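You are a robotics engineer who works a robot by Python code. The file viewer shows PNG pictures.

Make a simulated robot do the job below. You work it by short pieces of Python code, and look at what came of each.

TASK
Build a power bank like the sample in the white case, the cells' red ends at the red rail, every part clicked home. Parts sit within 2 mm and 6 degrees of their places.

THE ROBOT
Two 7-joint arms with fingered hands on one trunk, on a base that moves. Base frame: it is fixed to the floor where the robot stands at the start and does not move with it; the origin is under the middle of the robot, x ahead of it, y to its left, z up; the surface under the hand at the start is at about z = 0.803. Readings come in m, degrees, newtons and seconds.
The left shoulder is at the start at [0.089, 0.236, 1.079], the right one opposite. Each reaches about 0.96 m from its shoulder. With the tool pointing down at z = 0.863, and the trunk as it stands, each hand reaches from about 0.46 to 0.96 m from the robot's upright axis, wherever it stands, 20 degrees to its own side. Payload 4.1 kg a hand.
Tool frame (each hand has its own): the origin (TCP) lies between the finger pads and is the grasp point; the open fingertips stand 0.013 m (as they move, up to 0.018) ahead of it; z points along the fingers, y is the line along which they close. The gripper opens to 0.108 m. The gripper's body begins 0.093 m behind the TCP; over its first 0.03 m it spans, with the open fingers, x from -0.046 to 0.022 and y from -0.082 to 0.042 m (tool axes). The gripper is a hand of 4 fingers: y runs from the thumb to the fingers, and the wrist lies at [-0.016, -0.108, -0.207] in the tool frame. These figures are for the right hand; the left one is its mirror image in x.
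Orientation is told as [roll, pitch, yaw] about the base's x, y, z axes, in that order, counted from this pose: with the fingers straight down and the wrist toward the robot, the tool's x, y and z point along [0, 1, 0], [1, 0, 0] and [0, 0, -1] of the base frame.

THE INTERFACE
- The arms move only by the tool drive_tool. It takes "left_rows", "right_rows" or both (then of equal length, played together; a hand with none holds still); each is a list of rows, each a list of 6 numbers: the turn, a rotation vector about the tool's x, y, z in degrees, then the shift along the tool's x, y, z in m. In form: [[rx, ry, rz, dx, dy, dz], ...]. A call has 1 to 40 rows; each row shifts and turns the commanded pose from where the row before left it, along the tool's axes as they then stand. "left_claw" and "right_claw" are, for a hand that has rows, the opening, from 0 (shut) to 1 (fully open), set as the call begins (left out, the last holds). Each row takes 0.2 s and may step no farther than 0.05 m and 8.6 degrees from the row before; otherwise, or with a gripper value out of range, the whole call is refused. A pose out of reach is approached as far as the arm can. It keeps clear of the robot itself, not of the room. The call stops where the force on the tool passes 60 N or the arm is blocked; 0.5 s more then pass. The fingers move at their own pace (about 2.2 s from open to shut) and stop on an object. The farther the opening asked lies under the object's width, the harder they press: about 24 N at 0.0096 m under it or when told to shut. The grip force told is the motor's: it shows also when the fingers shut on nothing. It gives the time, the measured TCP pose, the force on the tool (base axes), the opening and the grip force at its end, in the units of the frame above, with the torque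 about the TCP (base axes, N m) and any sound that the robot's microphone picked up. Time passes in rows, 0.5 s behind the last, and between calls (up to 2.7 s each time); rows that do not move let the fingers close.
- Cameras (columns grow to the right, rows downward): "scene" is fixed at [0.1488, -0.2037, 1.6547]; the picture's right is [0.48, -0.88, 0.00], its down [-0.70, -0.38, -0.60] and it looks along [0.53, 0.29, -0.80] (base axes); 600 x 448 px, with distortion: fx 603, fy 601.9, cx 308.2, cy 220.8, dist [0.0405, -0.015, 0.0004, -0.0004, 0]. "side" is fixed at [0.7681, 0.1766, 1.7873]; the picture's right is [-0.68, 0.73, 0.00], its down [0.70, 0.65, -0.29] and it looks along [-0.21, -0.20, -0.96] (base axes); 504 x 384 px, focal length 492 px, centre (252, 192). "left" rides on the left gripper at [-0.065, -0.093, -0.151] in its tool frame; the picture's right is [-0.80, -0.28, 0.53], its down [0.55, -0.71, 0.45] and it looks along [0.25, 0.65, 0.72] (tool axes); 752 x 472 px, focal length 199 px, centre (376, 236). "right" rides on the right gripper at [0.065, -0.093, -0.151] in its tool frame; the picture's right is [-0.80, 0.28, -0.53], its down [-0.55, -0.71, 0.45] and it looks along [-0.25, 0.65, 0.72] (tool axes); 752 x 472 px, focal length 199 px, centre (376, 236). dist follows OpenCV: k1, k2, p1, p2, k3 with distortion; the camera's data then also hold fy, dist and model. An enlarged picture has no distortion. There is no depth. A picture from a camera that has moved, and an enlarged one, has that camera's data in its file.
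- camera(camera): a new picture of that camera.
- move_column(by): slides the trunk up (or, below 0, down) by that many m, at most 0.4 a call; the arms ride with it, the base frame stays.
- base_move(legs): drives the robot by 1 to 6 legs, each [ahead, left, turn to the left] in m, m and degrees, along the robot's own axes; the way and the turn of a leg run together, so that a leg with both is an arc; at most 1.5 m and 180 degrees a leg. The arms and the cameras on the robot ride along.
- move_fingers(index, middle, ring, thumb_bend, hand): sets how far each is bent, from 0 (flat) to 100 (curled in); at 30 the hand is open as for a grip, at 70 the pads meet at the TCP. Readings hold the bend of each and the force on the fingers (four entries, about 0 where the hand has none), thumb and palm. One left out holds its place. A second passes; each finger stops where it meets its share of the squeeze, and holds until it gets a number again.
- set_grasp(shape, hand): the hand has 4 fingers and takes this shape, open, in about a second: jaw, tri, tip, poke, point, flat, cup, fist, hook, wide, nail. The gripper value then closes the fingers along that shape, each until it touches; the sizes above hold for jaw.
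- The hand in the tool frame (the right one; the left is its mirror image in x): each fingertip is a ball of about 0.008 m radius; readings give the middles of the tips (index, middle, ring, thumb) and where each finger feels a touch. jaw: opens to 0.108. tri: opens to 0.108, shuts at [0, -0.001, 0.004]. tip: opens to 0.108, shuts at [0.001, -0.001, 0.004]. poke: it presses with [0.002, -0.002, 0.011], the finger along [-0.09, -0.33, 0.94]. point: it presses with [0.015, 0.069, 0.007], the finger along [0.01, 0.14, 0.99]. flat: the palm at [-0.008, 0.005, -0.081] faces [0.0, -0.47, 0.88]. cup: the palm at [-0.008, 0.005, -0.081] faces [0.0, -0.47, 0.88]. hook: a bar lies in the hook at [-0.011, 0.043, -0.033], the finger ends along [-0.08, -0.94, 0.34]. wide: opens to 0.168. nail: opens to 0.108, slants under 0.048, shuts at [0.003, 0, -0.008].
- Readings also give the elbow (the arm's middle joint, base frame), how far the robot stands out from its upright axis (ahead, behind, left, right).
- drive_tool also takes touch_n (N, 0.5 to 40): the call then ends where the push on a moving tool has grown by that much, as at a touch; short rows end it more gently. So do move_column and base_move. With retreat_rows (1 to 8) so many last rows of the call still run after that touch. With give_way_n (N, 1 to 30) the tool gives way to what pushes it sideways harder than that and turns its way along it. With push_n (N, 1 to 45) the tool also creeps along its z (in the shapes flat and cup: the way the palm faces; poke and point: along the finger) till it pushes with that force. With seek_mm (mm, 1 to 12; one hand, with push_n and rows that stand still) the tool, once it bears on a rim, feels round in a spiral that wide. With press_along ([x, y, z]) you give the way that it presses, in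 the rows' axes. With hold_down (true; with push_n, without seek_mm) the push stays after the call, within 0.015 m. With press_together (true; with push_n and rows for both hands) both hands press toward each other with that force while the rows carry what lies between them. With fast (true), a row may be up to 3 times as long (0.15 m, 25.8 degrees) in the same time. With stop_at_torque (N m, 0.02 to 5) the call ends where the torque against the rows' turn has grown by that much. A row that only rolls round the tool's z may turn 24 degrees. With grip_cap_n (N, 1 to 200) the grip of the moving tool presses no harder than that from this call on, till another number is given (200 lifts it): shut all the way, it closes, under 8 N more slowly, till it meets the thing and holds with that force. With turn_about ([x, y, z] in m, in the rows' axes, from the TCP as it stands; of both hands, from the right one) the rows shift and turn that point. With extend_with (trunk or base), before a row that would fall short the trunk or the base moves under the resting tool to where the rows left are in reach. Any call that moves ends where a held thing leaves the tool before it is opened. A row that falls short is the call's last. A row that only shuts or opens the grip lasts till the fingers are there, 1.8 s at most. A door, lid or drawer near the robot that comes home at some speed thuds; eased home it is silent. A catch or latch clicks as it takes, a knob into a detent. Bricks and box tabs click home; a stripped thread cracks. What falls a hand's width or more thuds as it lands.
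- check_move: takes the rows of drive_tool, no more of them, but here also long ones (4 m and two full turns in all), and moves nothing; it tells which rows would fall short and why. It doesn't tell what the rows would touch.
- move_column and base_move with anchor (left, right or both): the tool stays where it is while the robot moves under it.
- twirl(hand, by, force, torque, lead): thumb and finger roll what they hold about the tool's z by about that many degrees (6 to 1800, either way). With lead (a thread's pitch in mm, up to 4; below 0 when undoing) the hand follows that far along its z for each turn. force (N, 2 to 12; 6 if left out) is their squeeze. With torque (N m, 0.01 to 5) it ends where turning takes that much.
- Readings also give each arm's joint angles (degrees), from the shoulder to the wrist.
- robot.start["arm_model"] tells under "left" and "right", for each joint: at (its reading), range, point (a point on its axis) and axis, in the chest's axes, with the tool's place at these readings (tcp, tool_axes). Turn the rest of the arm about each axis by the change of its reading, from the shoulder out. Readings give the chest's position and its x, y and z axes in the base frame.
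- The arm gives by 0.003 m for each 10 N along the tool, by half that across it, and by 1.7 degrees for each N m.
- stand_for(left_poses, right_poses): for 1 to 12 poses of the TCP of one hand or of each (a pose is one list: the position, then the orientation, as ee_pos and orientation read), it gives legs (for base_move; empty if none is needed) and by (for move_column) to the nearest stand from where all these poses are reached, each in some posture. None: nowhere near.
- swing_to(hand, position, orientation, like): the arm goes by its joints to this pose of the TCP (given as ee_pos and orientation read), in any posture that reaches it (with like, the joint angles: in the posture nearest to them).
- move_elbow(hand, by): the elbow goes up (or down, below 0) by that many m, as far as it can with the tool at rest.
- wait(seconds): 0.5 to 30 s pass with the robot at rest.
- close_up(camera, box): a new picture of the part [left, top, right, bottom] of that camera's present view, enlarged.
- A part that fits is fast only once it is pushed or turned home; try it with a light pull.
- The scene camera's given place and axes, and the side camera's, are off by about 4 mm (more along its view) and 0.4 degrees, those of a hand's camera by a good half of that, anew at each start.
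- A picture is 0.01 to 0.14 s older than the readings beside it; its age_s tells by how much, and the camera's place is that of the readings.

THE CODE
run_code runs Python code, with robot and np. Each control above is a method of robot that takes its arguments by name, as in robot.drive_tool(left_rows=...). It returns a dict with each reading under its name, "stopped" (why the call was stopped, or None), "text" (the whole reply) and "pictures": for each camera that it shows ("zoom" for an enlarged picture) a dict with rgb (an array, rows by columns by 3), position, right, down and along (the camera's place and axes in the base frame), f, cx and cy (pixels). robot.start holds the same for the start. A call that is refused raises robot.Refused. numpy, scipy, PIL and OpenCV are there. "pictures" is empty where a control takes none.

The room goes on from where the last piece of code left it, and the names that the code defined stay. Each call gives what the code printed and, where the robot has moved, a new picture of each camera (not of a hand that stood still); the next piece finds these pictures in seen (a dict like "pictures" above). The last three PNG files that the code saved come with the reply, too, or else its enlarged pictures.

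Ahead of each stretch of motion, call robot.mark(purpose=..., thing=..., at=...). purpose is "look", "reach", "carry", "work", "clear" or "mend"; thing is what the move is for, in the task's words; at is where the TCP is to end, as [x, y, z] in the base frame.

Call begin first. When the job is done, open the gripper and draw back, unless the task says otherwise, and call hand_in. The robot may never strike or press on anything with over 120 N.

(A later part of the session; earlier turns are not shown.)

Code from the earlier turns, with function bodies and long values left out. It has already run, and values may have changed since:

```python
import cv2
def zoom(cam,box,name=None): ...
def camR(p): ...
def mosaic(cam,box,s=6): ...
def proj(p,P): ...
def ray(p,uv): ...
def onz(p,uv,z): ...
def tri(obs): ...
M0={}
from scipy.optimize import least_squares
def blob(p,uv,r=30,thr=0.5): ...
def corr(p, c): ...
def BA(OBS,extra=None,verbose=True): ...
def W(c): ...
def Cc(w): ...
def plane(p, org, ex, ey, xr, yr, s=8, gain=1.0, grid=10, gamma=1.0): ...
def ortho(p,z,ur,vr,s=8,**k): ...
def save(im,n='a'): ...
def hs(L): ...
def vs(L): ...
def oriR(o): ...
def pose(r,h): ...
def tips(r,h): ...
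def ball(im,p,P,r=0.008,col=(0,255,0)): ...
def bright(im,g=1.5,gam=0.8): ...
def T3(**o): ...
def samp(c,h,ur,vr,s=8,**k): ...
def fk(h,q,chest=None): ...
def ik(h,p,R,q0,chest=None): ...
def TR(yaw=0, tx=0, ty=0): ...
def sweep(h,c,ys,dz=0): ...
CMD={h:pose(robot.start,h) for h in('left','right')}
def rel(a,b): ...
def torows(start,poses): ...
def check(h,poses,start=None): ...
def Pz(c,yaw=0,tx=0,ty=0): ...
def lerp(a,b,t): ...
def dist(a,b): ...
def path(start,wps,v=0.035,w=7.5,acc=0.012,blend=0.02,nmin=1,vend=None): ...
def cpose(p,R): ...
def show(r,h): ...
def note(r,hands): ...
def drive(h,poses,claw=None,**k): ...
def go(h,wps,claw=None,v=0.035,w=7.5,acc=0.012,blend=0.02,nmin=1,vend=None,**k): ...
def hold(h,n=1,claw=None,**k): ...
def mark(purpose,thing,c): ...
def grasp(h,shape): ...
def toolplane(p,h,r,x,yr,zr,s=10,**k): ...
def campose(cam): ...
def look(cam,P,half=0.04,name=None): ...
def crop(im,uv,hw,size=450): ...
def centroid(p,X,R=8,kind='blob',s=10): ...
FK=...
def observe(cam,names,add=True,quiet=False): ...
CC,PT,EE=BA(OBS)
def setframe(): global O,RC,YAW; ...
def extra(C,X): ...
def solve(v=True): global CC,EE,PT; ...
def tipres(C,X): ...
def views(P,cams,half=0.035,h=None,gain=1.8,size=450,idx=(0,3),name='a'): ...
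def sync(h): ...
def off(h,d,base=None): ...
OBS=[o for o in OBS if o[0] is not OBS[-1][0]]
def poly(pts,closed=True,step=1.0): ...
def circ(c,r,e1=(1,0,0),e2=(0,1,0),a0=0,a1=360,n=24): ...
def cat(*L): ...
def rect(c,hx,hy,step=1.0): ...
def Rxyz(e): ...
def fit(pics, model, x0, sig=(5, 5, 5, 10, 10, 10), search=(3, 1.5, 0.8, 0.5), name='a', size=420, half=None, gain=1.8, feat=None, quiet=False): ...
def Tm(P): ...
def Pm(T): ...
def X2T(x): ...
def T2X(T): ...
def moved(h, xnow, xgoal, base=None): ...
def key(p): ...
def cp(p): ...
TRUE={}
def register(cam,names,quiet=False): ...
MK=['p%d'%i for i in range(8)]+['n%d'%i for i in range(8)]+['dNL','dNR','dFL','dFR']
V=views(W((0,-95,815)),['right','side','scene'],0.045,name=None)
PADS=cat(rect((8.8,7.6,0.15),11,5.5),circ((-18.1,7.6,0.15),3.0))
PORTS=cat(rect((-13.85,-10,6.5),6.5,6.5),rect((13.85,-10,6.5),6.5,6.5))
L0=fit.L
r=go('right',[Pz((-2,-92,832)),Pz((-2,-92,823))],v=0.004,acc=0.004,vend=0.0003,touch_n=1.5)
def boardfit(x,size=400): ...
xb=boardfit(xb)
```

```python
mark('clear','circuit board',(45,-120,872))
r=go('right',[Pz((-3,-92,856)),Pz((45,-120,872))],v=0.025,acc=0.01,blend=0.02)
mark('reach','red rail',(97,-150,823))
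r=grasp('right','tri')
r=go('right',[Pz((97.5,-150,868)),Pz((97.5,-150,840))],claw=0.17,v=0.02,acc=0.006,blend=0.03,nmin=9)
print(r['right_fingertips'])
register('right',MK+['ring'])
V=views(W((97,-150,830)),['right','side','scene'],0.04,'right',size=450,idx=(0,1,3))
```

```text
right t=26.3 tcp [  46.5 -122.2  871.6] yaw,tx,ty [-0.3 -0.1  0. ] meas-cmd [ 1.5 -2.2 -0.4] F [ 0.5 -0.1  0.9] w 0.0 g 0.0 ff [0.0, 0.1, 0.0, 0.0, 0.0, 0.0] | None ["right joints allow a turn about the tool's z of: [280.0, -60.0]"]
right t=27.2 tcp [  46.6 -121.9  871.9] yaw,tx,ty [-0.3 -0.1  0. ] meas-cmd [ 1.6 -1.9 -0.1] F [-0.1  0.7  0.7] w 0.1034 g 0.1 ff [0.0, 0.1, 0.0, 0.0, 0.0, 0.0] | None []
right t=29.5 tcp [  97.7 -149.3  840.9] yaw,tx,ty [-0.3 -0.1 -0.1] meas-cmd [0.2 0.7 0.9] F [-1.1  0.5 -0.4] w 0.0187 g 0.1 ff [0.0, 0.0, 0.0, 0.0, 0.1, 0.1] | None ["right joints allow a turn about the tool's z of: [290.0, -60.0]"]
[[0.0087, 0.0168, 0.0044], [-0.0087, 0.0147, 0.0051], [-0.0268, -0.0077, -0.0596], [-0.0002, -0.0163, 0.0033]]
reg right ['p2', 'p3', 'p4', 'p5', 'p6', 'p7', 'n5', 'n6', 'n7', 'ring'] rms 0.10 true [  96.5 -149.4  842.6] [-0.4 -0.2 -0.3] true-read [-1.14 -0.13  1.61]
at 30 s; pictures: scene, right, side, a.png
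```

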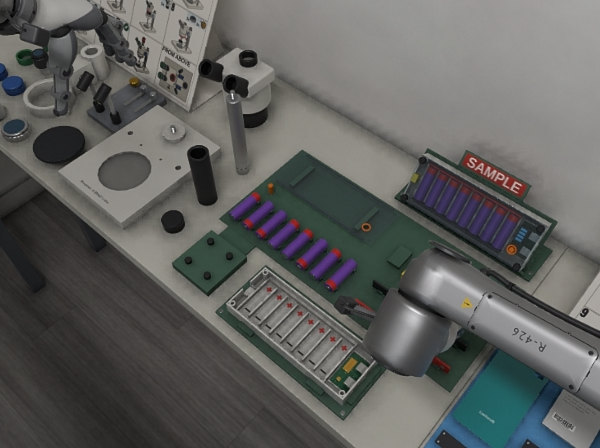

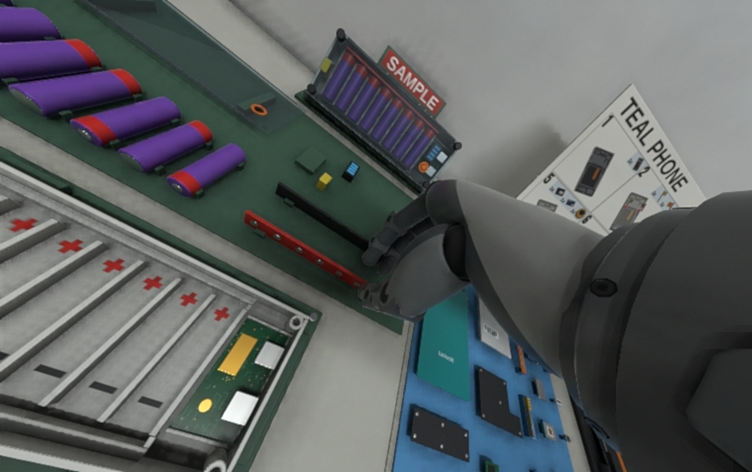

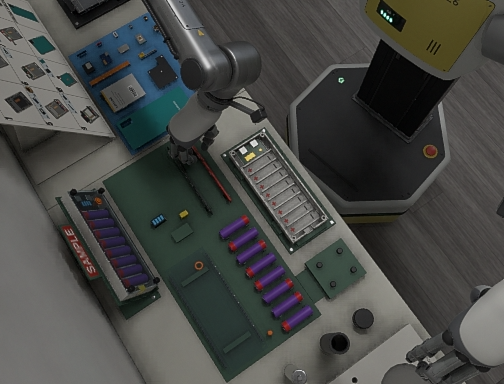

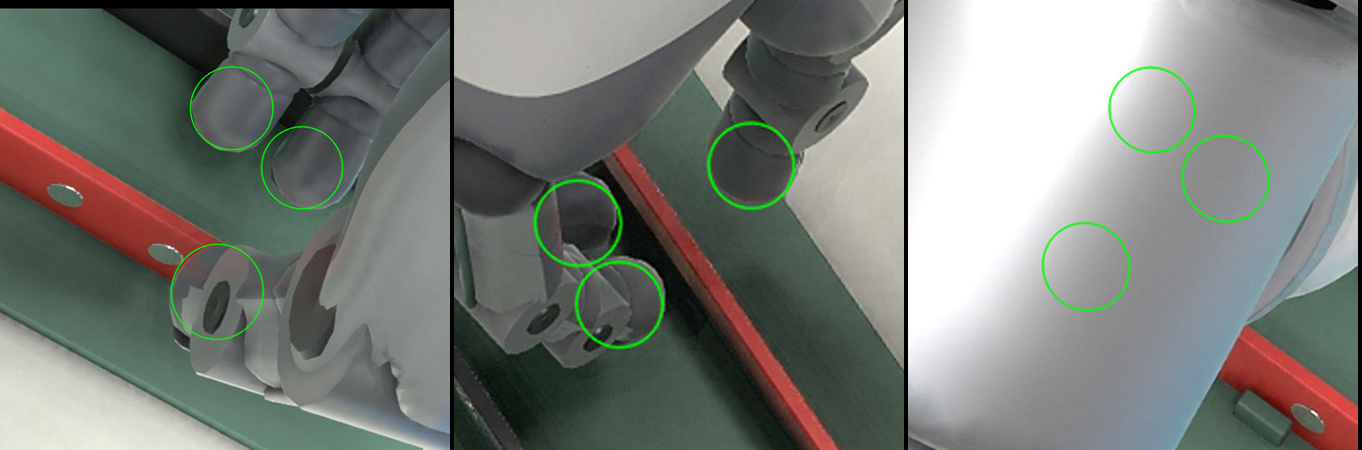

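```python
def aim(h,goal):
    # command that brings the camera-registered tool to goal
    return Pm(Tm(goal)@np.linalg.inv(Tm(TRUE[h]))@Tm(CMD[h]))
r=go('right',[aim('right',Pz((97.4,-150,822.5),0,0,-3))],v=0.008,acc=0.004)
r=hold('right',3,claw=0,grip_cap_n=10); print(r['right_fingertips'])
mark('carry','red rail',(97,-150,850))
r=go('right',[off('right',(0,0,32))],v=0.012,acc=0.005); print(r['right_fingertips'])
register('right',MK+['ring'])
V=views(W((97,-115,845)),['right','side','scene'],0.1,'right',size=500,idx=(0,1,3))
```

```text
right t=30.9 tcp [  99.3 -151.8  820.2] yaw,tx,ty [ 0.2 -0.1 -2.6] meas-cmd [ 0.8 -1.3  0.2] F [-0.2 -0.   0.4] w 0.0198 g 0.0 ff [0.1, 0.0, 0.0, 0.0, 0.0, 0.0] | None ["right joints allow a turn about the tool's z of: [290.0, -50.0]"]
right t=33.0 tcp [  99.5 -151.7  820.1] yaw,tx,ty [ 0.2 -0.1 -2.6] meas-cmd [ 1.  -1.1  0.1] F [ 1.1 -0.3 -0.1] w 0.0 g 10.1 ff [4.6, 4.3, 0.0, 0.0, 8.3, 0.1] | None ["right joints allow a turn about the tool's z of: [290.0, -50.0]"]
[[0.0098, 0.0046, 0.0036], [-0.0092, 0.0053, 0.0047], [-0.0265, -0.0065, -0.0682], [0.001, -0.0098, 0.0028]]
right t=34.5 tcp [  99.2 -150.2  853.7] yaw,tx,ty [ 0.2 -0.1 -2.6] meas-cmd [0.7 0.3 1.7] F [-0.5  0.1 -0.2] w 0.0 g 10.2 ff [4.5, 4.2, 0.0, 0.1, 8.5, 0.0] | None ["right joints allow a turn about the tool's z of: [290.0, -60.0]"]
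[[0.0098, 0.0046, 0.0036], [-0.0092, 0.0053, 0.0047], [-0.0266, -0.0036, -0.0714], [0.001, -0.0098, 0.0028]]
reg right ['p2', 'p3', 'p4', 'p5', 'p6', 'p7', 'n5', 'n6', 'ring'] rms 0.10 true [  97.1 -149.1  852.9] [ 0.  -0.2 -2.9] true-read [-2.06  1.09 -0.8 ]
at 34 s; pictures: scene, right, side, a.png
```

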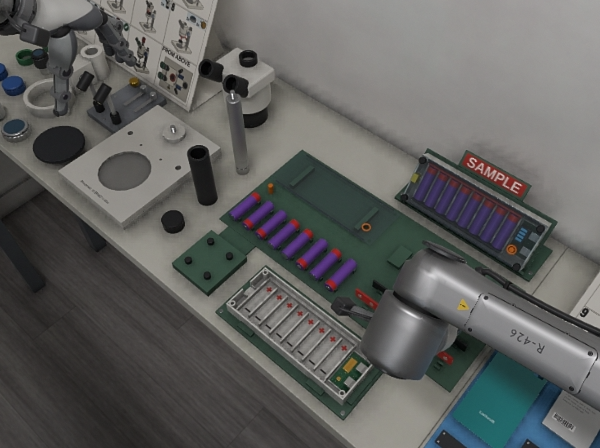

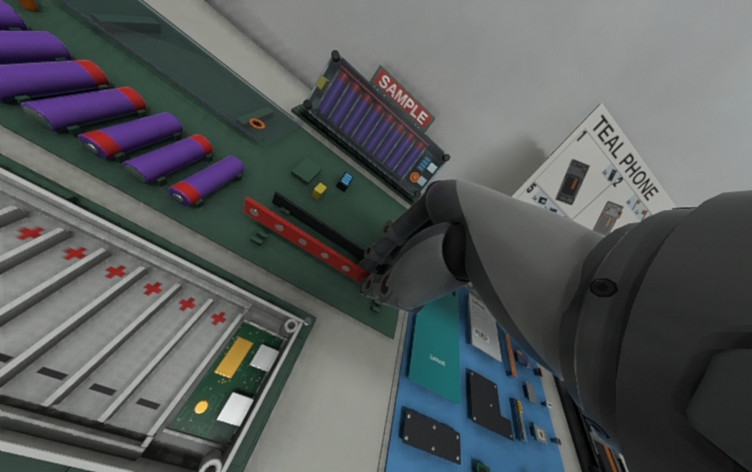

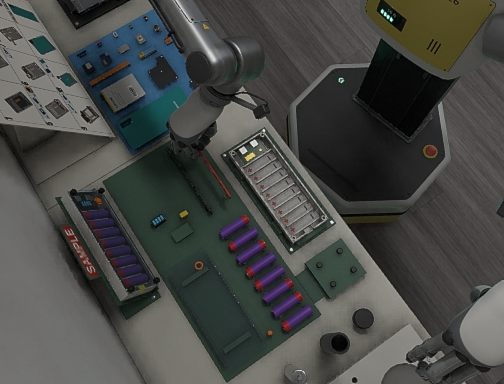

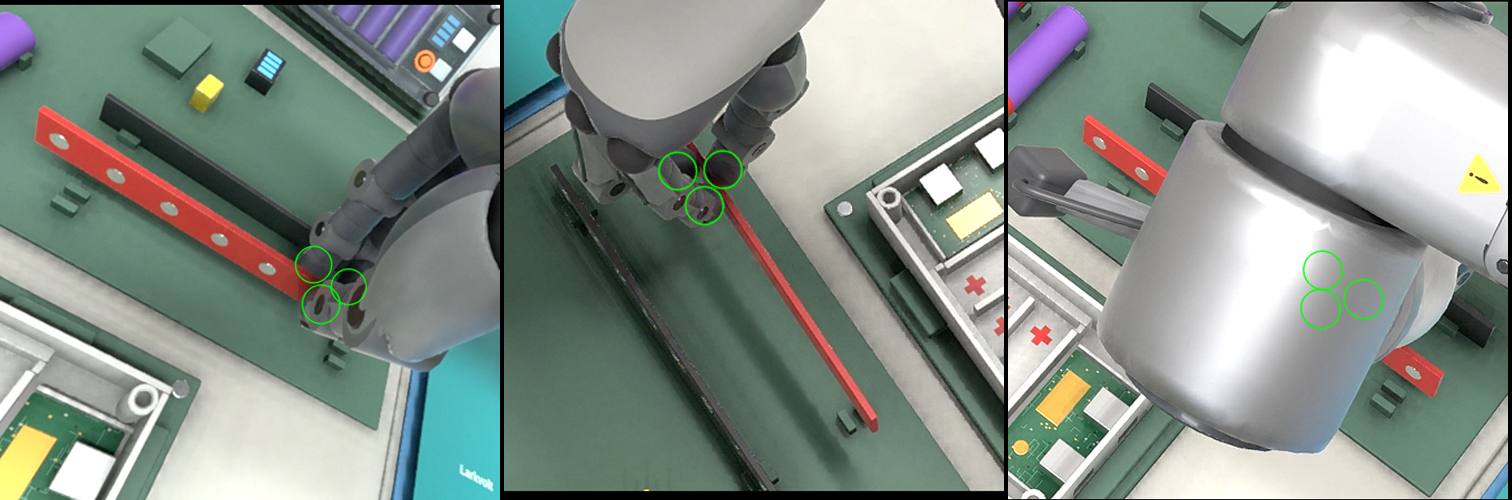

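```python
def boxmodel(hx,hy,hz,step=1.0,nmax=40,inner=False,mask=None):
    H=np.array([hx,hy,hz],float)
    def f(q,x):
        c=(Cc(q['position'])-x[:3])@Rxyz(x[3:]); out=[]
        for a in range(3):
            b,d=(a+1)%3,(a+2)%3
            for sb in(-1,1):
                for sd in(-1,1):
                    fb=sb*c[b]>H[b]; fd=sd*c[d]>H[d]
                    if fb!=fd or (inner and fb and fd):
                        p0=np.zeros(3);p0[b]=sb*(H[b]-0.08);p0[d]=sd*(H[d]-0.08);p1=p0.copy();p0[a]=-H[a];p1[a]=H[a]
                        out.append(poly([p0,p1],False,max(step,2*H[a]/nmax)))
        P,Tn=cat(*out)
        if mask: m=mask(q,P); P,Tn=P[m],Tn[m]
        return P,Tn
    return f
def railpics(x,cams=('right','side','scene')):
    R=Rxyz(x[3:]); L=[]
    for cam in cams:
        for t in ((65,) if cam!='scene' else (65,-70)): L.append(look(cam,W(x[:3]+R@[0,t,0]),0.045 if cam!='scene' else 0.03))
    return L
RM=boxmodel(1.5,86.9,9,0.7,60,mask=lambda q,P:(P[:,1]>(55 if q['cam']=='scene' else -15))|((P[:,1]<-68)&(q['cam']=='scene')))
for n,x in (('gc',(-17.8,-88.3,812.45)),('gr',(9.0,-88.3,812.45))):
    PT['old'+n]=PT[n]; OBS=[(o[0],'old'+n if o[1]==n else o[1],o[2],o[3]) for o in OBS]
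    PT[n]=W(x); ob=[]
    for cam in ('side','scene'):
        p=look(cam,PT[n],0.02); c,a=centroid(p,PT[n],*FK[n][:2])
        print(n,cam,c,a)
xr=np.array([96,-114.5,844,0,0,0.]); pics=railpics(xr)
xr=fit(pics,RM,xr,search=(4,3,2,1,0.6),name=None)
def showfit(pics,model,x,size=420,half=30,gain=1.8,ctr=None,name='a'):
    L=[]
    for i,p in enumerate(pics):
        q=cp(p); P,_=model(q,x) if callable(model) else model
        a=proj(q,W(P@Rxyz(x[3:]).T+x[:3])); h,w=p['rgb'].shape[:2]
        k=q['f']/1000/np.linalg.norm(W(x[:3])-q['position']); c=np.array([w/2,h/2]) if ctr is None else proj(q,W(ctr[i])); hw=half*k
        im=crop(bright(p['rgb'],gain),c,hw,size)
        for u in (a-c)*size/(2*hw)+size/2:
            if 0<u[0]<size and 0<u[1]<size: cv2.circle(im,(int(u[0]*16),int(u[1]*16)),14,(0,255,255),-1,cv2.LINE_AA,4)
        L.append(im)
    save(hs(L),name)
showfit(pics,RM,xr,400,32)
```

```text
gc side [-18.26339976 -88.46486377 812.45      ] 24.59
gc scene [-17.76194558 -88.08717853 812.45      ] 26.830000000000002
gr side [  8.75313507 -88.19375134 812.45      ] 232.69
gr scene [  9.23162068 -87.7156534  812.45      ] 242.11999999999998
fit [  95.47 -114.02  845.28   -2.04    0.67   -1.2 ] ['right 97/0.07', 'side 61/0.18', 'scene 49/0.03', 'scene 35/0.13']
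at 34 s; pictures: a.png
```

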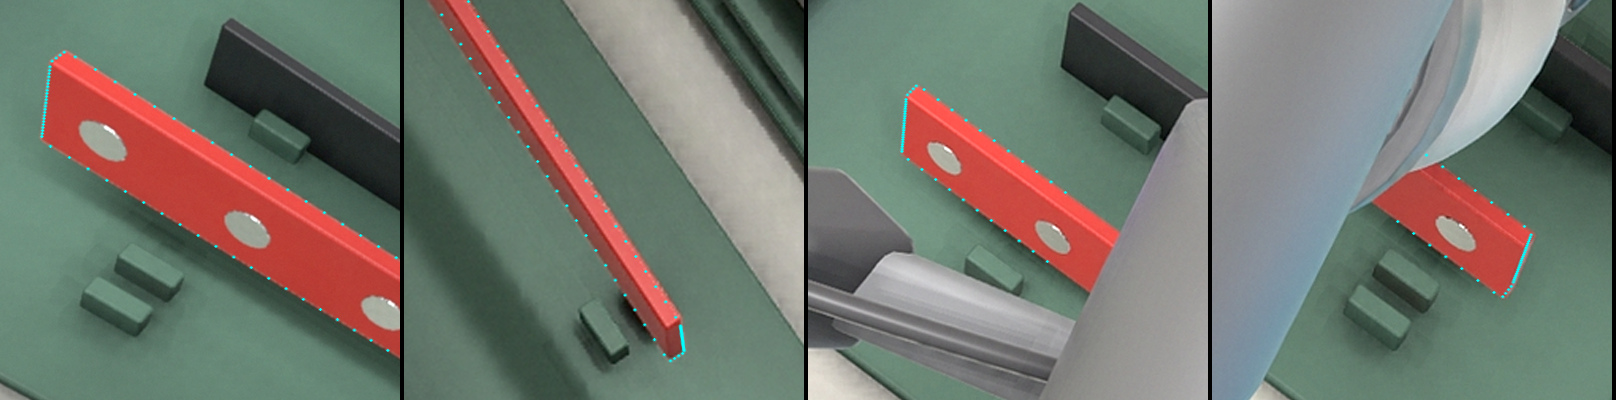

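```python
PT['gc']=W((-18.1,-88.3,813.2)); PT['gr']=W((8.95,-88.0,813.2)); MK+=['gc','gr']
def corner(x,s=1): return np.round(Rxyz(x[3:])@[0,s*86.9,-9]+x[:3],2)
xg=np.array((34.2,13.0,830.8+9,-6.0,0,0))
goal=moved('right',xr,xg); print(cpose(*goal))
mark('carry','red rail',Cc(goal[0])-[0,0,9])
mid=lerp(CMD['right'],goal,0.35); mid=(mid[0]*[1,1,0]+[0,0,0.872],mid[1])
r=go('right',[mid,off('right',(0,0,22),goal),goal],v=0.022,acc=0.007,blend=[0.06,0.02],vend=0.004)
register('right',MK+['ring'])
pics=railpics(xg); xr=fit(pics,RM,xg,search=(4,3,2,1,0.6),name=None); print(corner(xr),corner(xr,-1))
showfit(pics,RM,xr,400,32)
```

```text
(array([ 37.9, -22.9, 849.1]), array([ 1.9, -3.7, -3.4]))
right t=37.4 tcp [ 38.2 -22.9 848.6] yaw,tx,ty [ 1.8 -3.9 -3.4] meas-cmd [ 0.3 -0.  -0.4] F [ 0.3 -0.1 -0.5] w 0.0 g 10.1 ff [4.6, 3.7, 0.1, 0.0, 8.2, 0.0] | None ["right joints allow a turn about the tool's z of: [270.0, -70.0]"]
reg right ['p0', 'p1', 'p2', 'p3', 'p4', 'p5', 'p6', 'p7', 'n0', 'n1', 'n2', 'n3', 'n4', 'n5', 'n6', 'n7', 'dNL', 'dNR', 'gc', 'gr', 'ring'] rms 0.12 true [ 37.1 -22.8 848.8] [ 1.7 -3.8 -3.6] true-read [-1.1   0.15  0.18]
fit [ 36.6   13.66 833.95  -4.31  -0.08   0.6 ] ['right 79/0.14', 'side 51/0.17', 'scene 10/0.37', 'scene 36/0.09']
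[ 35.73  99.63 818.44] [ 37.51 -73.67 831.51]
at 37 s; pictures: scene, right, side, a.png
```

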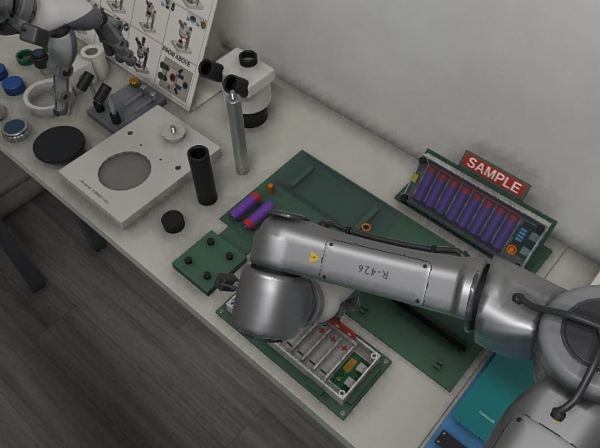

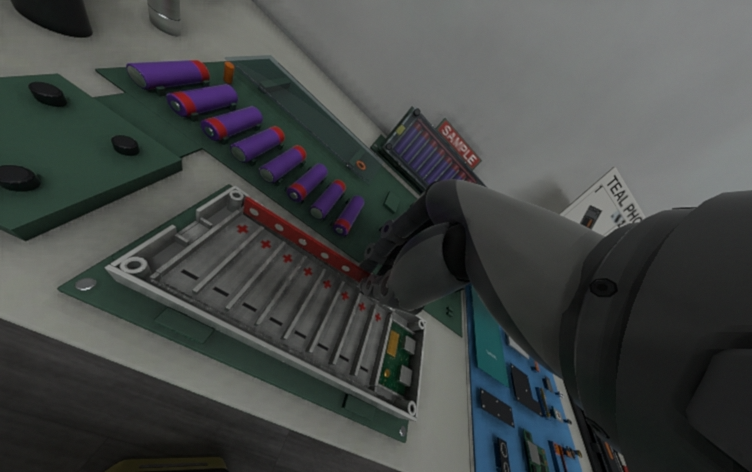

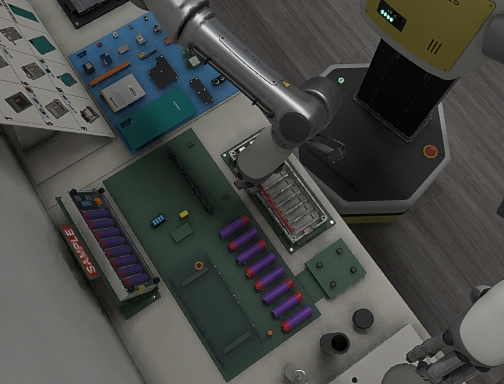

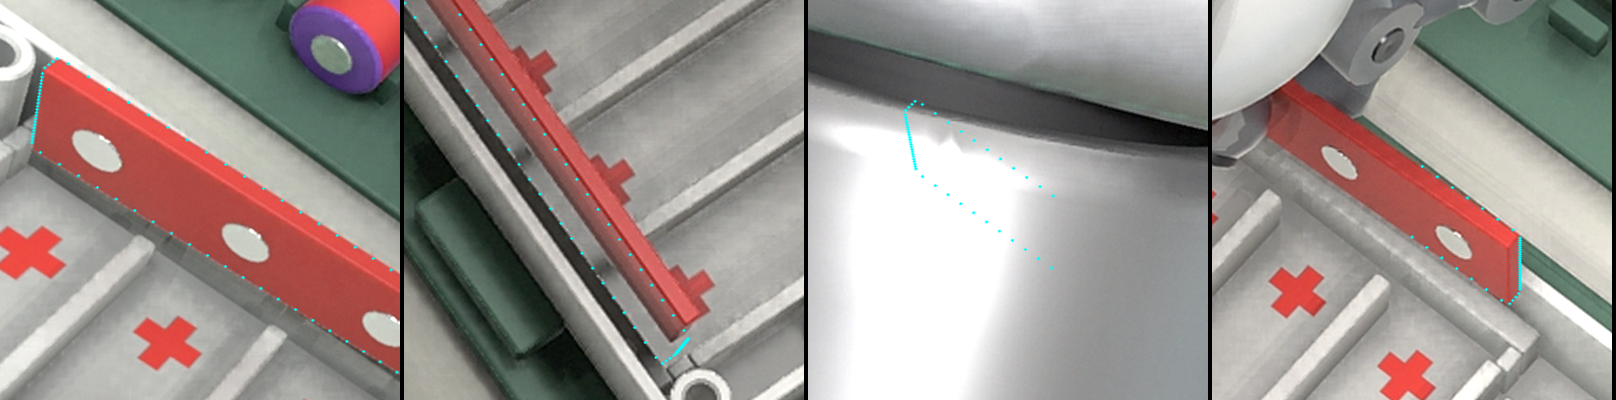

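```python
redf=lambda im:(im[...,0]-im[...,1])/(im.sum(2)+15)*200
pp=[pics[0],pics[1],pics[3]]
xr=fit(pp,RM,xg+[-1.5,0,-2,0,0,0.5],search=(6,5,4,3,2,1,0.6),name=None,feat=redf); print(corner(xr),corner(xr,-1))
showfit(pp,RM,xr,400,32)
```

```text
fit [ 31.64  10.77 842.23  -4.44  -1.95   1.  ] ['right 96/0.02', 'side 35/0.04', 'scene 22/0.13']
[ 30.67  96.71 826.55] [ 33.24 -76.55 839.98]
at 37 s; pictures: a.png
```

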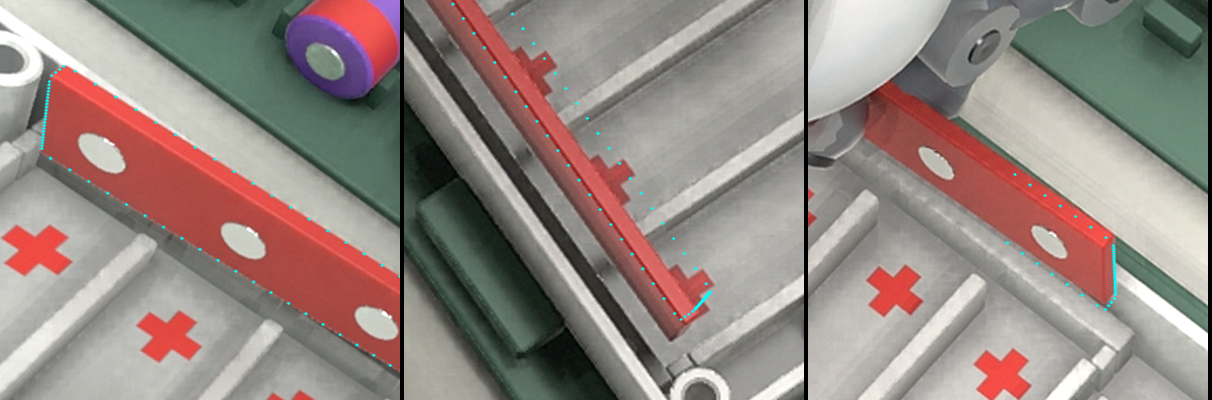

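```python
def fit(pics,model,x0,sig=(5,5,5,10,10,10),search=(3,1.5,0.8,0.5),feat=None,signed=False,quiet=False,name=None,**kw):
    x=np.array(x0,float); x0=x.copy(); Q=[cp(p) for p in pics]
    IM=[cv2.GaussianBlur(np.sqrt(p['rgb'].astype(np.float32))*16 if feat is None else feat(p['rgb'].astype(np.float32)).astype(np.float32),(0,0),1.0) for p in pics]
    def wp(P,x): return W(P@Rxyz(x[3:]).T+x[:3])
    for sr in search:
        D=[]
        for q,im in zip(Q,IM):
            P,Tn=model(q,x) if callable(model) else model
            a=proj(q,wp(P,x)); t=proj(q,wp(P+0.1*Tn,x))-a; t/=np.linalg.norm(t,axis=1,keepdims=True)+1e-9; nn=np.c_[-t[:,1],t[:,0]]
            nn*=np.sign(((a-proj(q,W(x[:3])))*nn).sum(1))[:,None]
            k=q['f']/1000/np.linalg.norm(W(x[:3])-q['position']); Rr=max(3,sr*k); ss=np.arange(-Rr-1,Rr+1.01,0.5)
            pr=0
            for o in(-1.5,0,1.5):
                g=(a[:,None]+o*t[:,None]+ss[None,:,None]*nn[:,None]).astype(np.float32)
                v=cv2.remap(im,g[...,0],g[...,1],cv2.INTER_LINEAR,borderMode=cv2.BORDER_REPLICATE); pr=pr+(v if v.ndim==3 else v[...,None])/3
            gr=(pr[:,:-2]-pr[:,2:])[...,0] if signed else np.linalg.norm(pr[:,2:]-pr[:,:-2],axis=2); s2=ss[1:-1]
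            j=np.argmax(gr*np.exp(-0.35*(s2/Rr)**2),1); jj=np.clip(j,1,len(s2)-2); ar=np.arange(len(j))
            y0,y1,y2=gr[ar,jj-1],gr[ar,jj],gr[ar,jj+1]; sub=np.clip(0.5*(y0-y2)/np.minimum(y0-2*y1+y2,-1e-6),-1,1)*0.5
            ok=(j==jj)&(y1>2.5)&(a[:,0]>3)&(a[:,1]>3)&(a[:,0]<im.shape[1]-3)&(a[:,1]<im.shape[0]-3)
            D.append((q,P[ok],(a+(s2[jj]+sub)[:,None]*nn)[ok],nn[ok],k))
        def res(x): return np.concatenate([((proj(q,wp(P,x))-e)*nn).sum(1)/k/max(0.15,sr/4) for q,P,e,nn,k in D if len(P)]+[(x-x0)/np.array(sig)])
        x=least_squares(res,x,loss='cauchy').x
    info=[]
    for q,P,e,nn,k in D:
        rr=((proj(q,wp(P,x))-e)*nn).sum(1)/k if len(P) else np.array([9.]); info.append('%s %d/%.2f'%(q['cam'],(abs(rr)<0.3).sum(),np.median(abs(rr))))
    if not quiet: print('fit',np.round(x,2),info)
    return x
xr=fit(pp,RM,xg,search=(4,3,2,1,0.6),feat=redf,signed=True); print(corner(xr),corner(xr,-1))
showfit(pp,RM,xr,400,32)
```

```text
fit [ 31.63  10.77 842.25  -4.43  -2.01   1.  ] ['right 96/0.02', 'side 35/0.05', 'scene 23/0.14']
[ 30.67  96.71 826.57] [ 33.24 -76.55 839.99]
at 37 s; pictures: a.png
```

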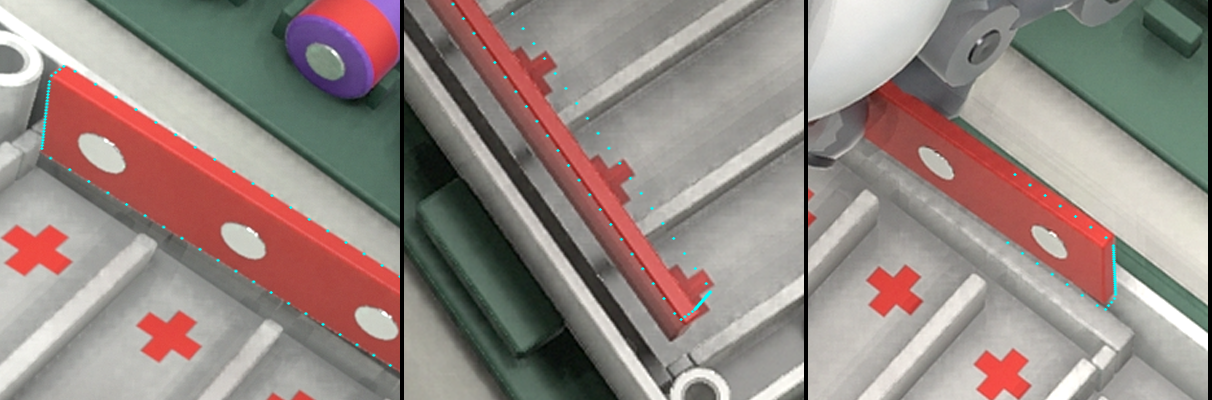

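```python
redf=lambda im:np.clip((im[...,0]-im[...,1])/(im.sum(2)+15)*200,4,30)*2
xr=fit(pp,RM,xg+[0,-0.5,-1,1,0,0.5],search=(2,1.5,1,0.6),feat=redf,signed=True); print(corner(xr),corner(xr,-1))
showfit(pp,RM,xr,400,32)
```

```text
fit [ 34.4   12.41 837.93  -4.52   0.74   0.76] ['right 97/0.05', 'side 55/0.18', 'scene 41/0.05']
[ 33.06  98.32 822.11] [ 35.53 -74.92 835.81]
at 37 s; pictures: a.png
```

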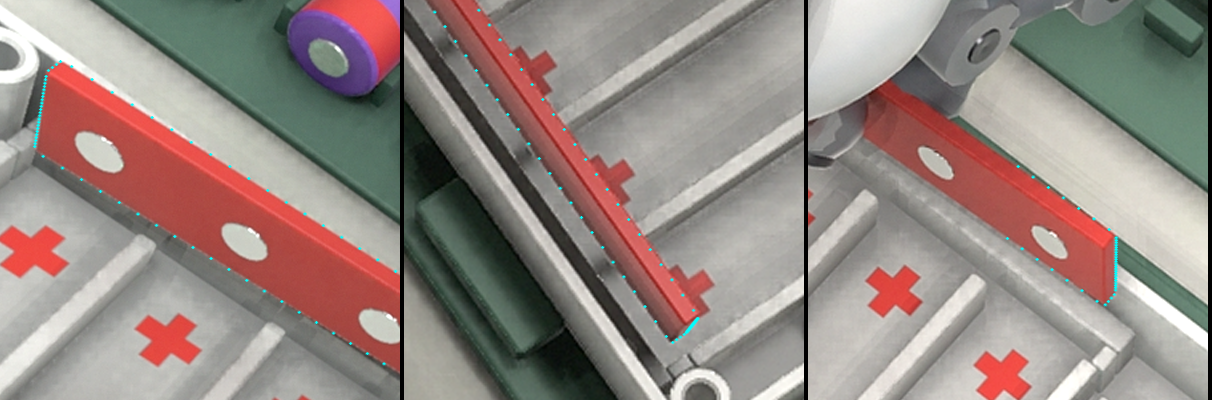

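```python
xg=np.array((34.7,13.8,830.3+7.3,-6.0,0.3,0))
r=go('right',[moved('right',xr,xg)],v=0.003,acc=0.003)
def railfit(x0,feat=redf,cams=('right','side','scene'),search=(1.5,1,0.6),size=380):
    register('right',MK+['ring']); R=Rxyz(x0[3:])
    pp=[look(c,W(x0[:3]+R@[0,-70 if c=='scene' else 62,0]),0.03 if c=='scene' else 0.045) for c in cams]
    x=fit(pp,RM,x0,search=search,feat=feat,signed=feat is not None); print(corner(x),corner(x,-1))
    showfit(pp,RM,x,size,34); railfit.pp=pp; return x
xr=railfit(xg)
```

```text
right t=38.3 tcp [ 38.6 -21.8 850.8] yaw,tx,ty [ 1.  -5.3 -3.8] meas-cmd [ 1.  -0.6  1.2] F [0.3 0.2 0. ] w 0.0003 g 10.4 ff [4.7, 3.8, 0.0, 0.0, 8.4, 0.0] | None ["right joints allow a turn about the tool's z of: [270.0, -70.0]"]
reg right ['p0', 'p1', 'p2', 'p3', 'p4', 'p5', 'p6', 'n0', 'n1', 'n2', 'n3', 'n4', 'n5', 'n6', 'dNL', 'dNR', 'gc', 'gr', 'ring'] rms 0.07 true [ 37.7 -20.5 852.1] [ 0.9 -5.2 -3.9] true-read [-0.96  1.34  1.22]
fit [ 34.59  13.67 838.45  -6.32  -0.28   0.47] ['right 94/0.07', 'side 61/0.09', 'scene 41/0.06']
[ 33.97  99.05 819.93] [ 35.3  -73.69 839.07]
at 38 s; pictures: scene, side, a.png
```

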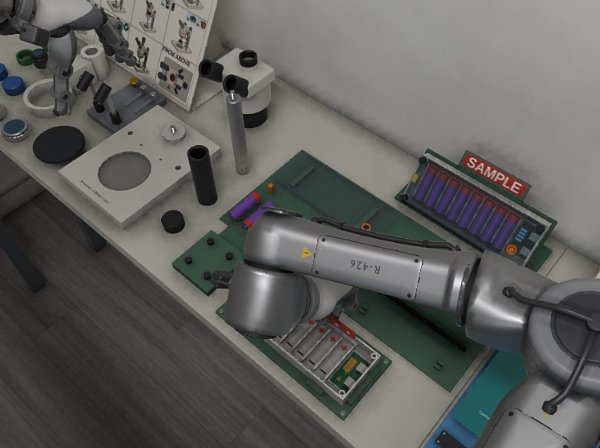

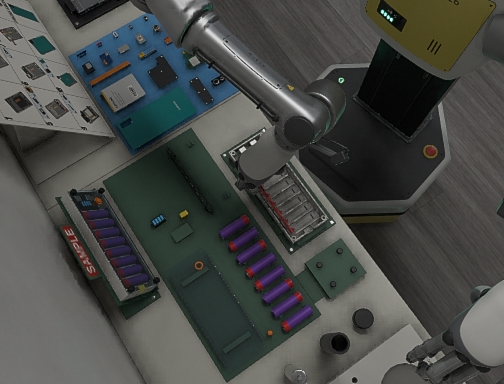

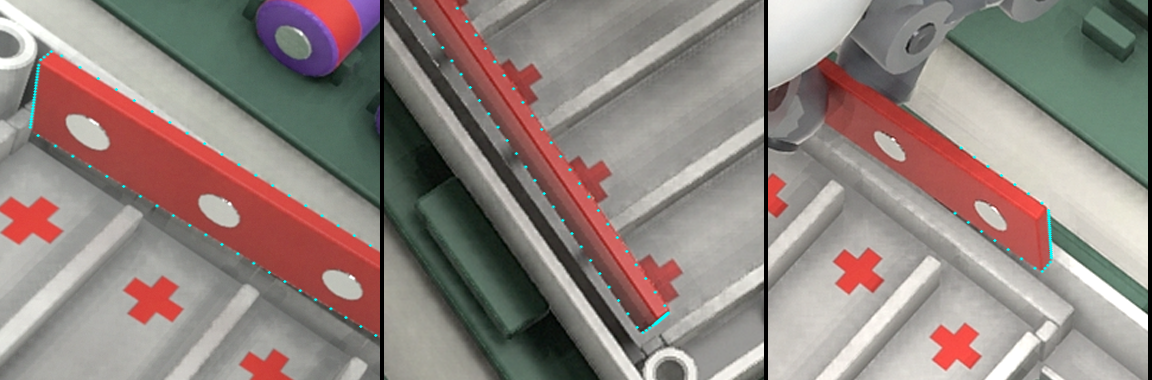

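```python
xg=xr+np.array((0.1,0.25,-4.2,0,0,-0.45))
r=go('right',[moved('right',xr,xg+[0,0,3,0,0,0]),moved('right',xr,xg)],v=0.0015,acc=0.003,blend=0.001)
xr=railfit(xg)
```

```text
right t=39.4 tcp [ 37.3 -21.7 846. ] yaw,tx,ty [ 1.  -5.3 -3.8] meas-cmd [-0.2 -0.7  0.6] F [ 0.4  0.2 -0.8] w 0.0 g 9.7 ff [4.7, 3.7, 0.0, 0.1, 8.4, 0.0] | None ["right joints allow a turn about the tool's z of: [270.0, -70.0]"]
reg right ['p0', 'p1', 'p2', 'p3', 'p4', 'p5', 'p6', 'n0', 'n1', 'n2', 'n3', 'n4', 'n5', 'n6', 'dNL', 'dNR', 'gc', 'gr', 'ring'] rms 0.08 true [ 36.4 -20.4 846.3] [ 1.  -5.2 -4. ] true-read [-0.87  1.32  0.23]
fit [ 34.15  13.81 834.07  -5.46  -0.31   0.56] ['right 88/0.10', 'side 60/0.12', 'scene 41/0.06']
[ 33.41  99.46 816.84] [ 35.01 -73.55 833.37]
at 39 s; pictures: scene, right, side, a.png
```

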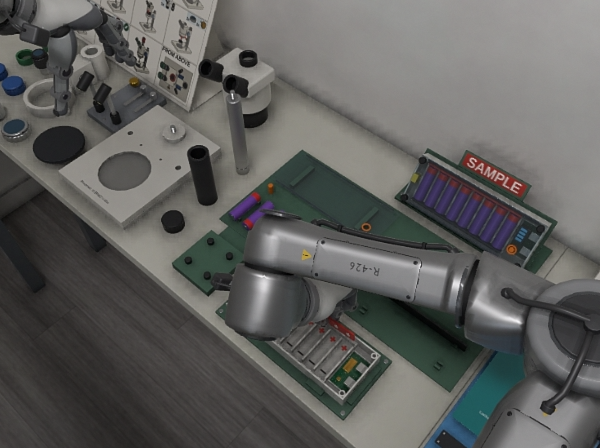

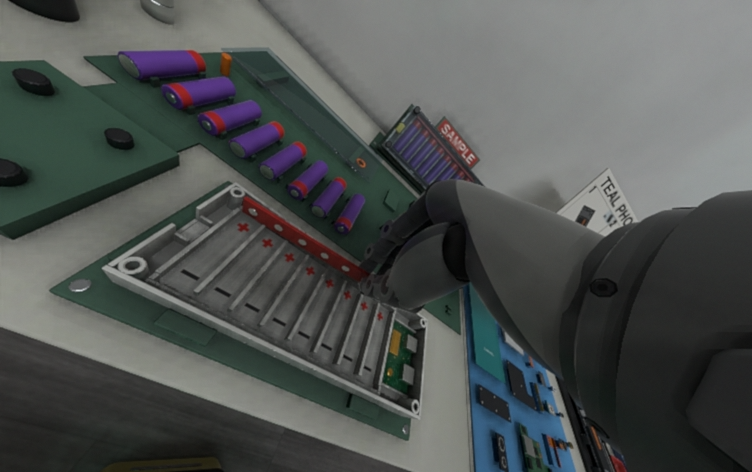

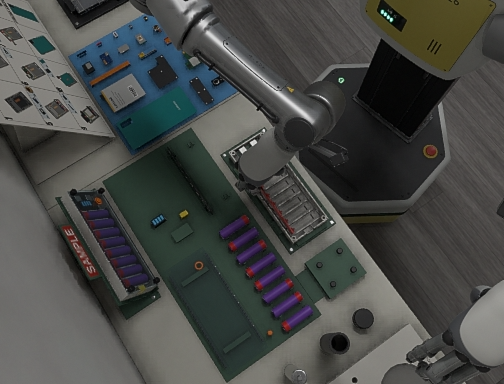

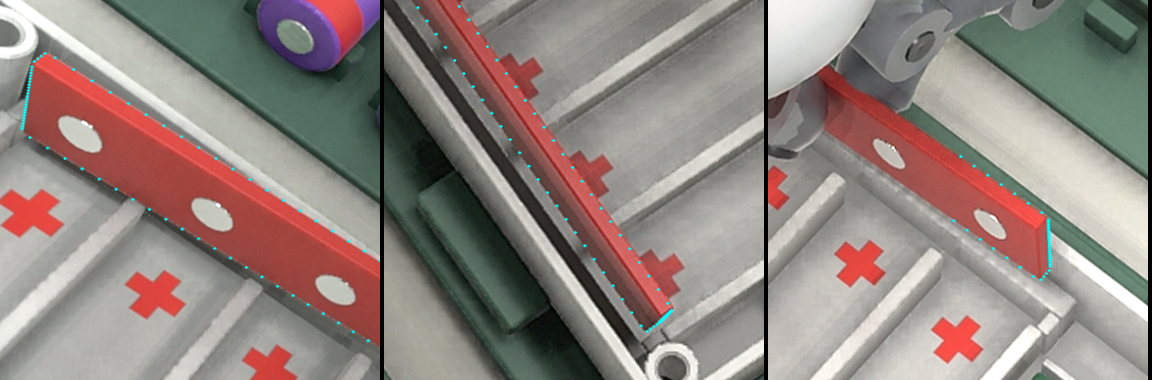

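```python
xg=xr+np.array((1.2,0,0,-0.0,0,-0.9))
r=go('right',[moved('right',xr,xg)],v=0.001,acc=0.003,nmin=2)
xr=railfit(xr+[0.8,0,0,0,0,-0.5])
```

```text
right t=40.3 tcp [ 38.3 -20.2 846.1] yaw,tx,ty [-0.  -5.6 -3.6] meas-cmd [0.1 0.8 0.7] F [ 0.4  0.1 -0.2] w 0.0 g 10.2 ff [4.5, 3.9, 0.0, 0.0, 8.3, 0.1] | None ["right joints allow a turn about the tool's z of: [270.0, -70.0]"]
reg right ['p0', 'p1', 'p2', 'p3', 'p4', 'p5', 'p6', 'n0', 'n1', 'n2', 'n3', 'n4', 'n5', 'n6', 'dNL', 'dNR', 'gc', 'gr', 'ring'] rms 0.09 true [ 37.2 -19.3 846.5] [-0.  -5.4 -3.7] true-read [-1.11  0.96  0.4 ]
fit [ 35.31  14.53 833.84  -6.47   0.14   0.22] ['right 95/0.09', 'side 59/0.09', 'scene 41/0.06']
[ 34.93  99.86 815.11] [ 35.65 -72.83 834.68]
at 40 s; pictures: scene, side, a.png
```

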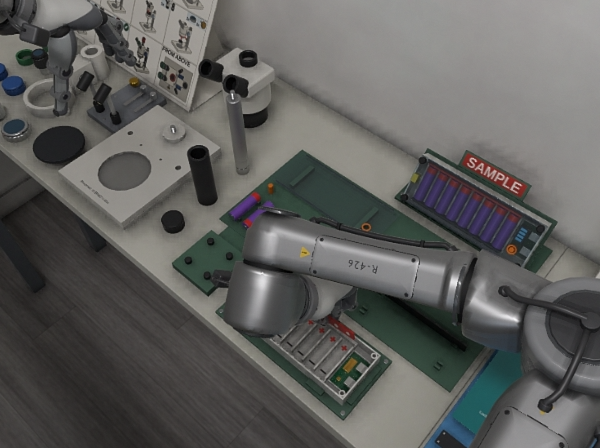

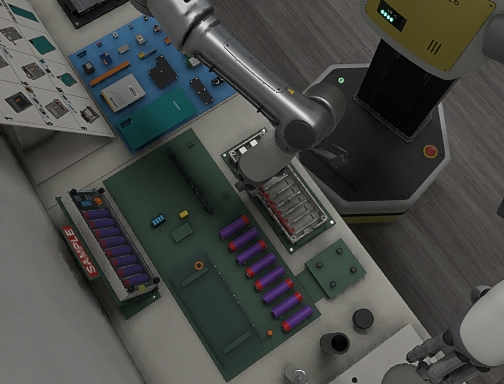

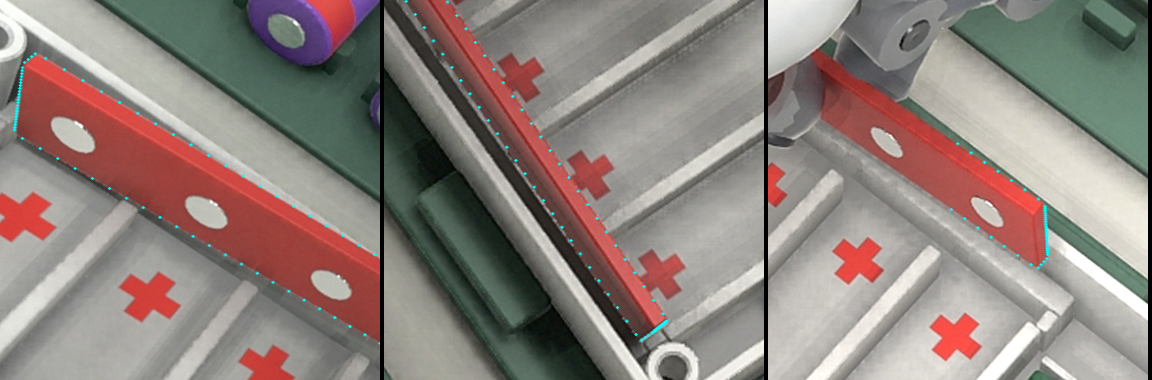

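```python
r=go('right',[off('right',(-0.2,-0.2,-4.6))],v=0.002,acc=0.003)
xr=railfit(xr+[-0.3,-0.2,-4.5,0,0,0])
```

```text
right t=41.4 tcp [ 38.3 -21.3 842.3] yaw,tx,ty [-0.  -5.5 -3.6] meas-cmd [0.4 0.  1.5] F [-0.4 -1.5  0.7] w 0.0 g 9.9 ff [6.1, 3.6, 0.1, 0.0, 8.4, 0.0] | None ["right joints allow a turn about the tool's z of: [270.0, -70.0]"]
reg right ['p0', 'p1', 'p2', 'p3', 'p4', 'p5', 'p6', 'n0', 'n1', 'n2', 'n3', 'n4', 'n5', 'n6', 'dNL', 'dNR', 'gc', 'gr', 'ring'] rms 0.14 true [ 37.3 -20.7 841.9] [-0.  -5.2 -3.7] true-read [-1.05  0.6  -0.42]
fit [ 34.65  14.32 830.17  -6.29  -1.85   0.01] ['right 63/0.09', 'side 66/0.15', 'scene 34/0.05']
[ 35.24  99.71 811.71] [ 34.64 -73.04 830.74]
at 41 s; pictures: scene, right, side, a.png
```

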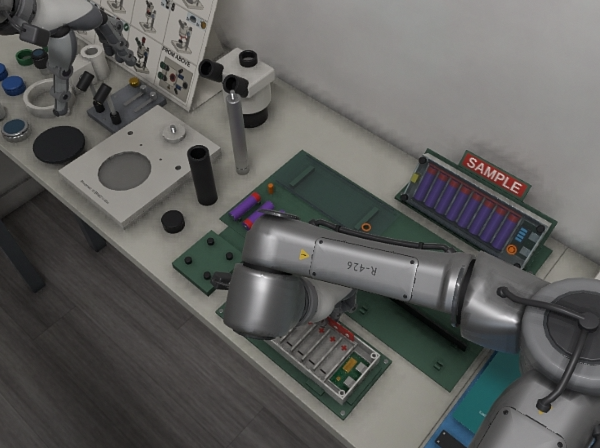

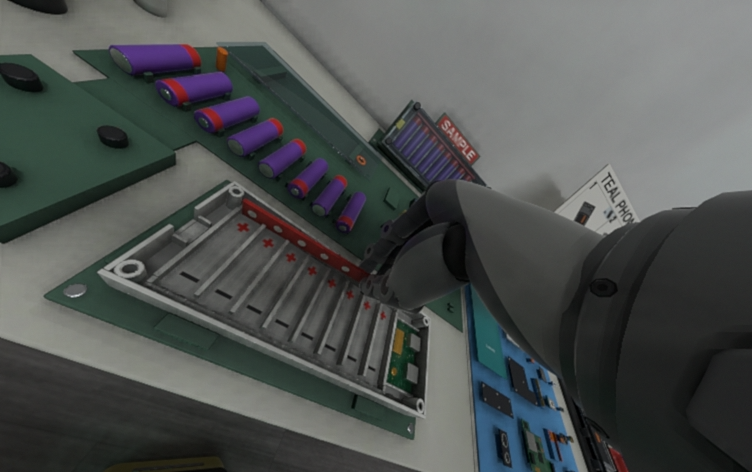

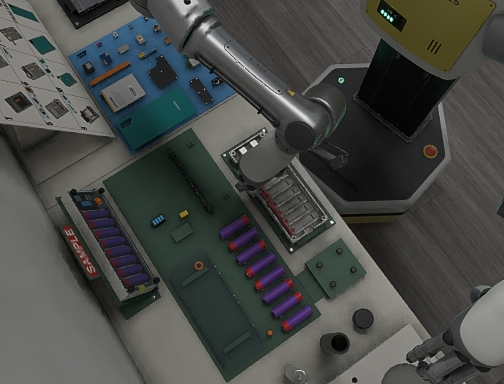

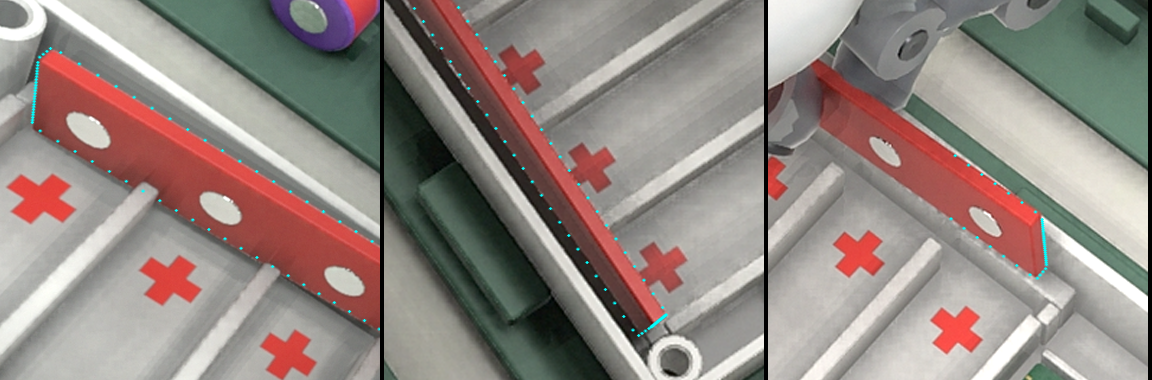

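```python
mark('clear','red rail',(38,-21,843))
r=hold('right',2,claw=0.1)
xr=railfit(np.array([34.7,12.9,820.2,0,0,0]),search=(2,1.5,1,0.6))
```

```text
right t=43.0 tcp [ 38.4 -21.3 841.2] yaw,tx,ty [-0.  -5.5 -3.6] meas-cmd [ 0.5 -0.1  0.4] F [-0.6  0.5  0.9] w 0.0108 g 0.0 ff [0.1, 0.0, 0.0, 0.0, 0.0, 0.0] | None ["right joints allow a turn about the tool's z of: [270.0, -70.0]"]
reg right ['p0', 'p1', 'p2', 'p3', 'p4', 'p5', 'n0', 'n1', 'n2', 'n3', 'n4', 'n5', 'n6', 'dNL', 'dNR', 'gc', 'gr', 'ring'] rms 0.14 true [ 36.6 -20.6 841.7] [-0.  -5.3 -3.7] true-read [-1.87  0.71  0.5 ]
fit [ 34.44  13.4  820.84  -0.18   1.25  -0.29] ['right 93/0.03', 'side 62/0.19', 'scene 27/0.12']
[ 34.68 100.27 811.58] [ 33.81 -73.53 812.11]
at 43 s; pictures: scene, right, side, a.png
```

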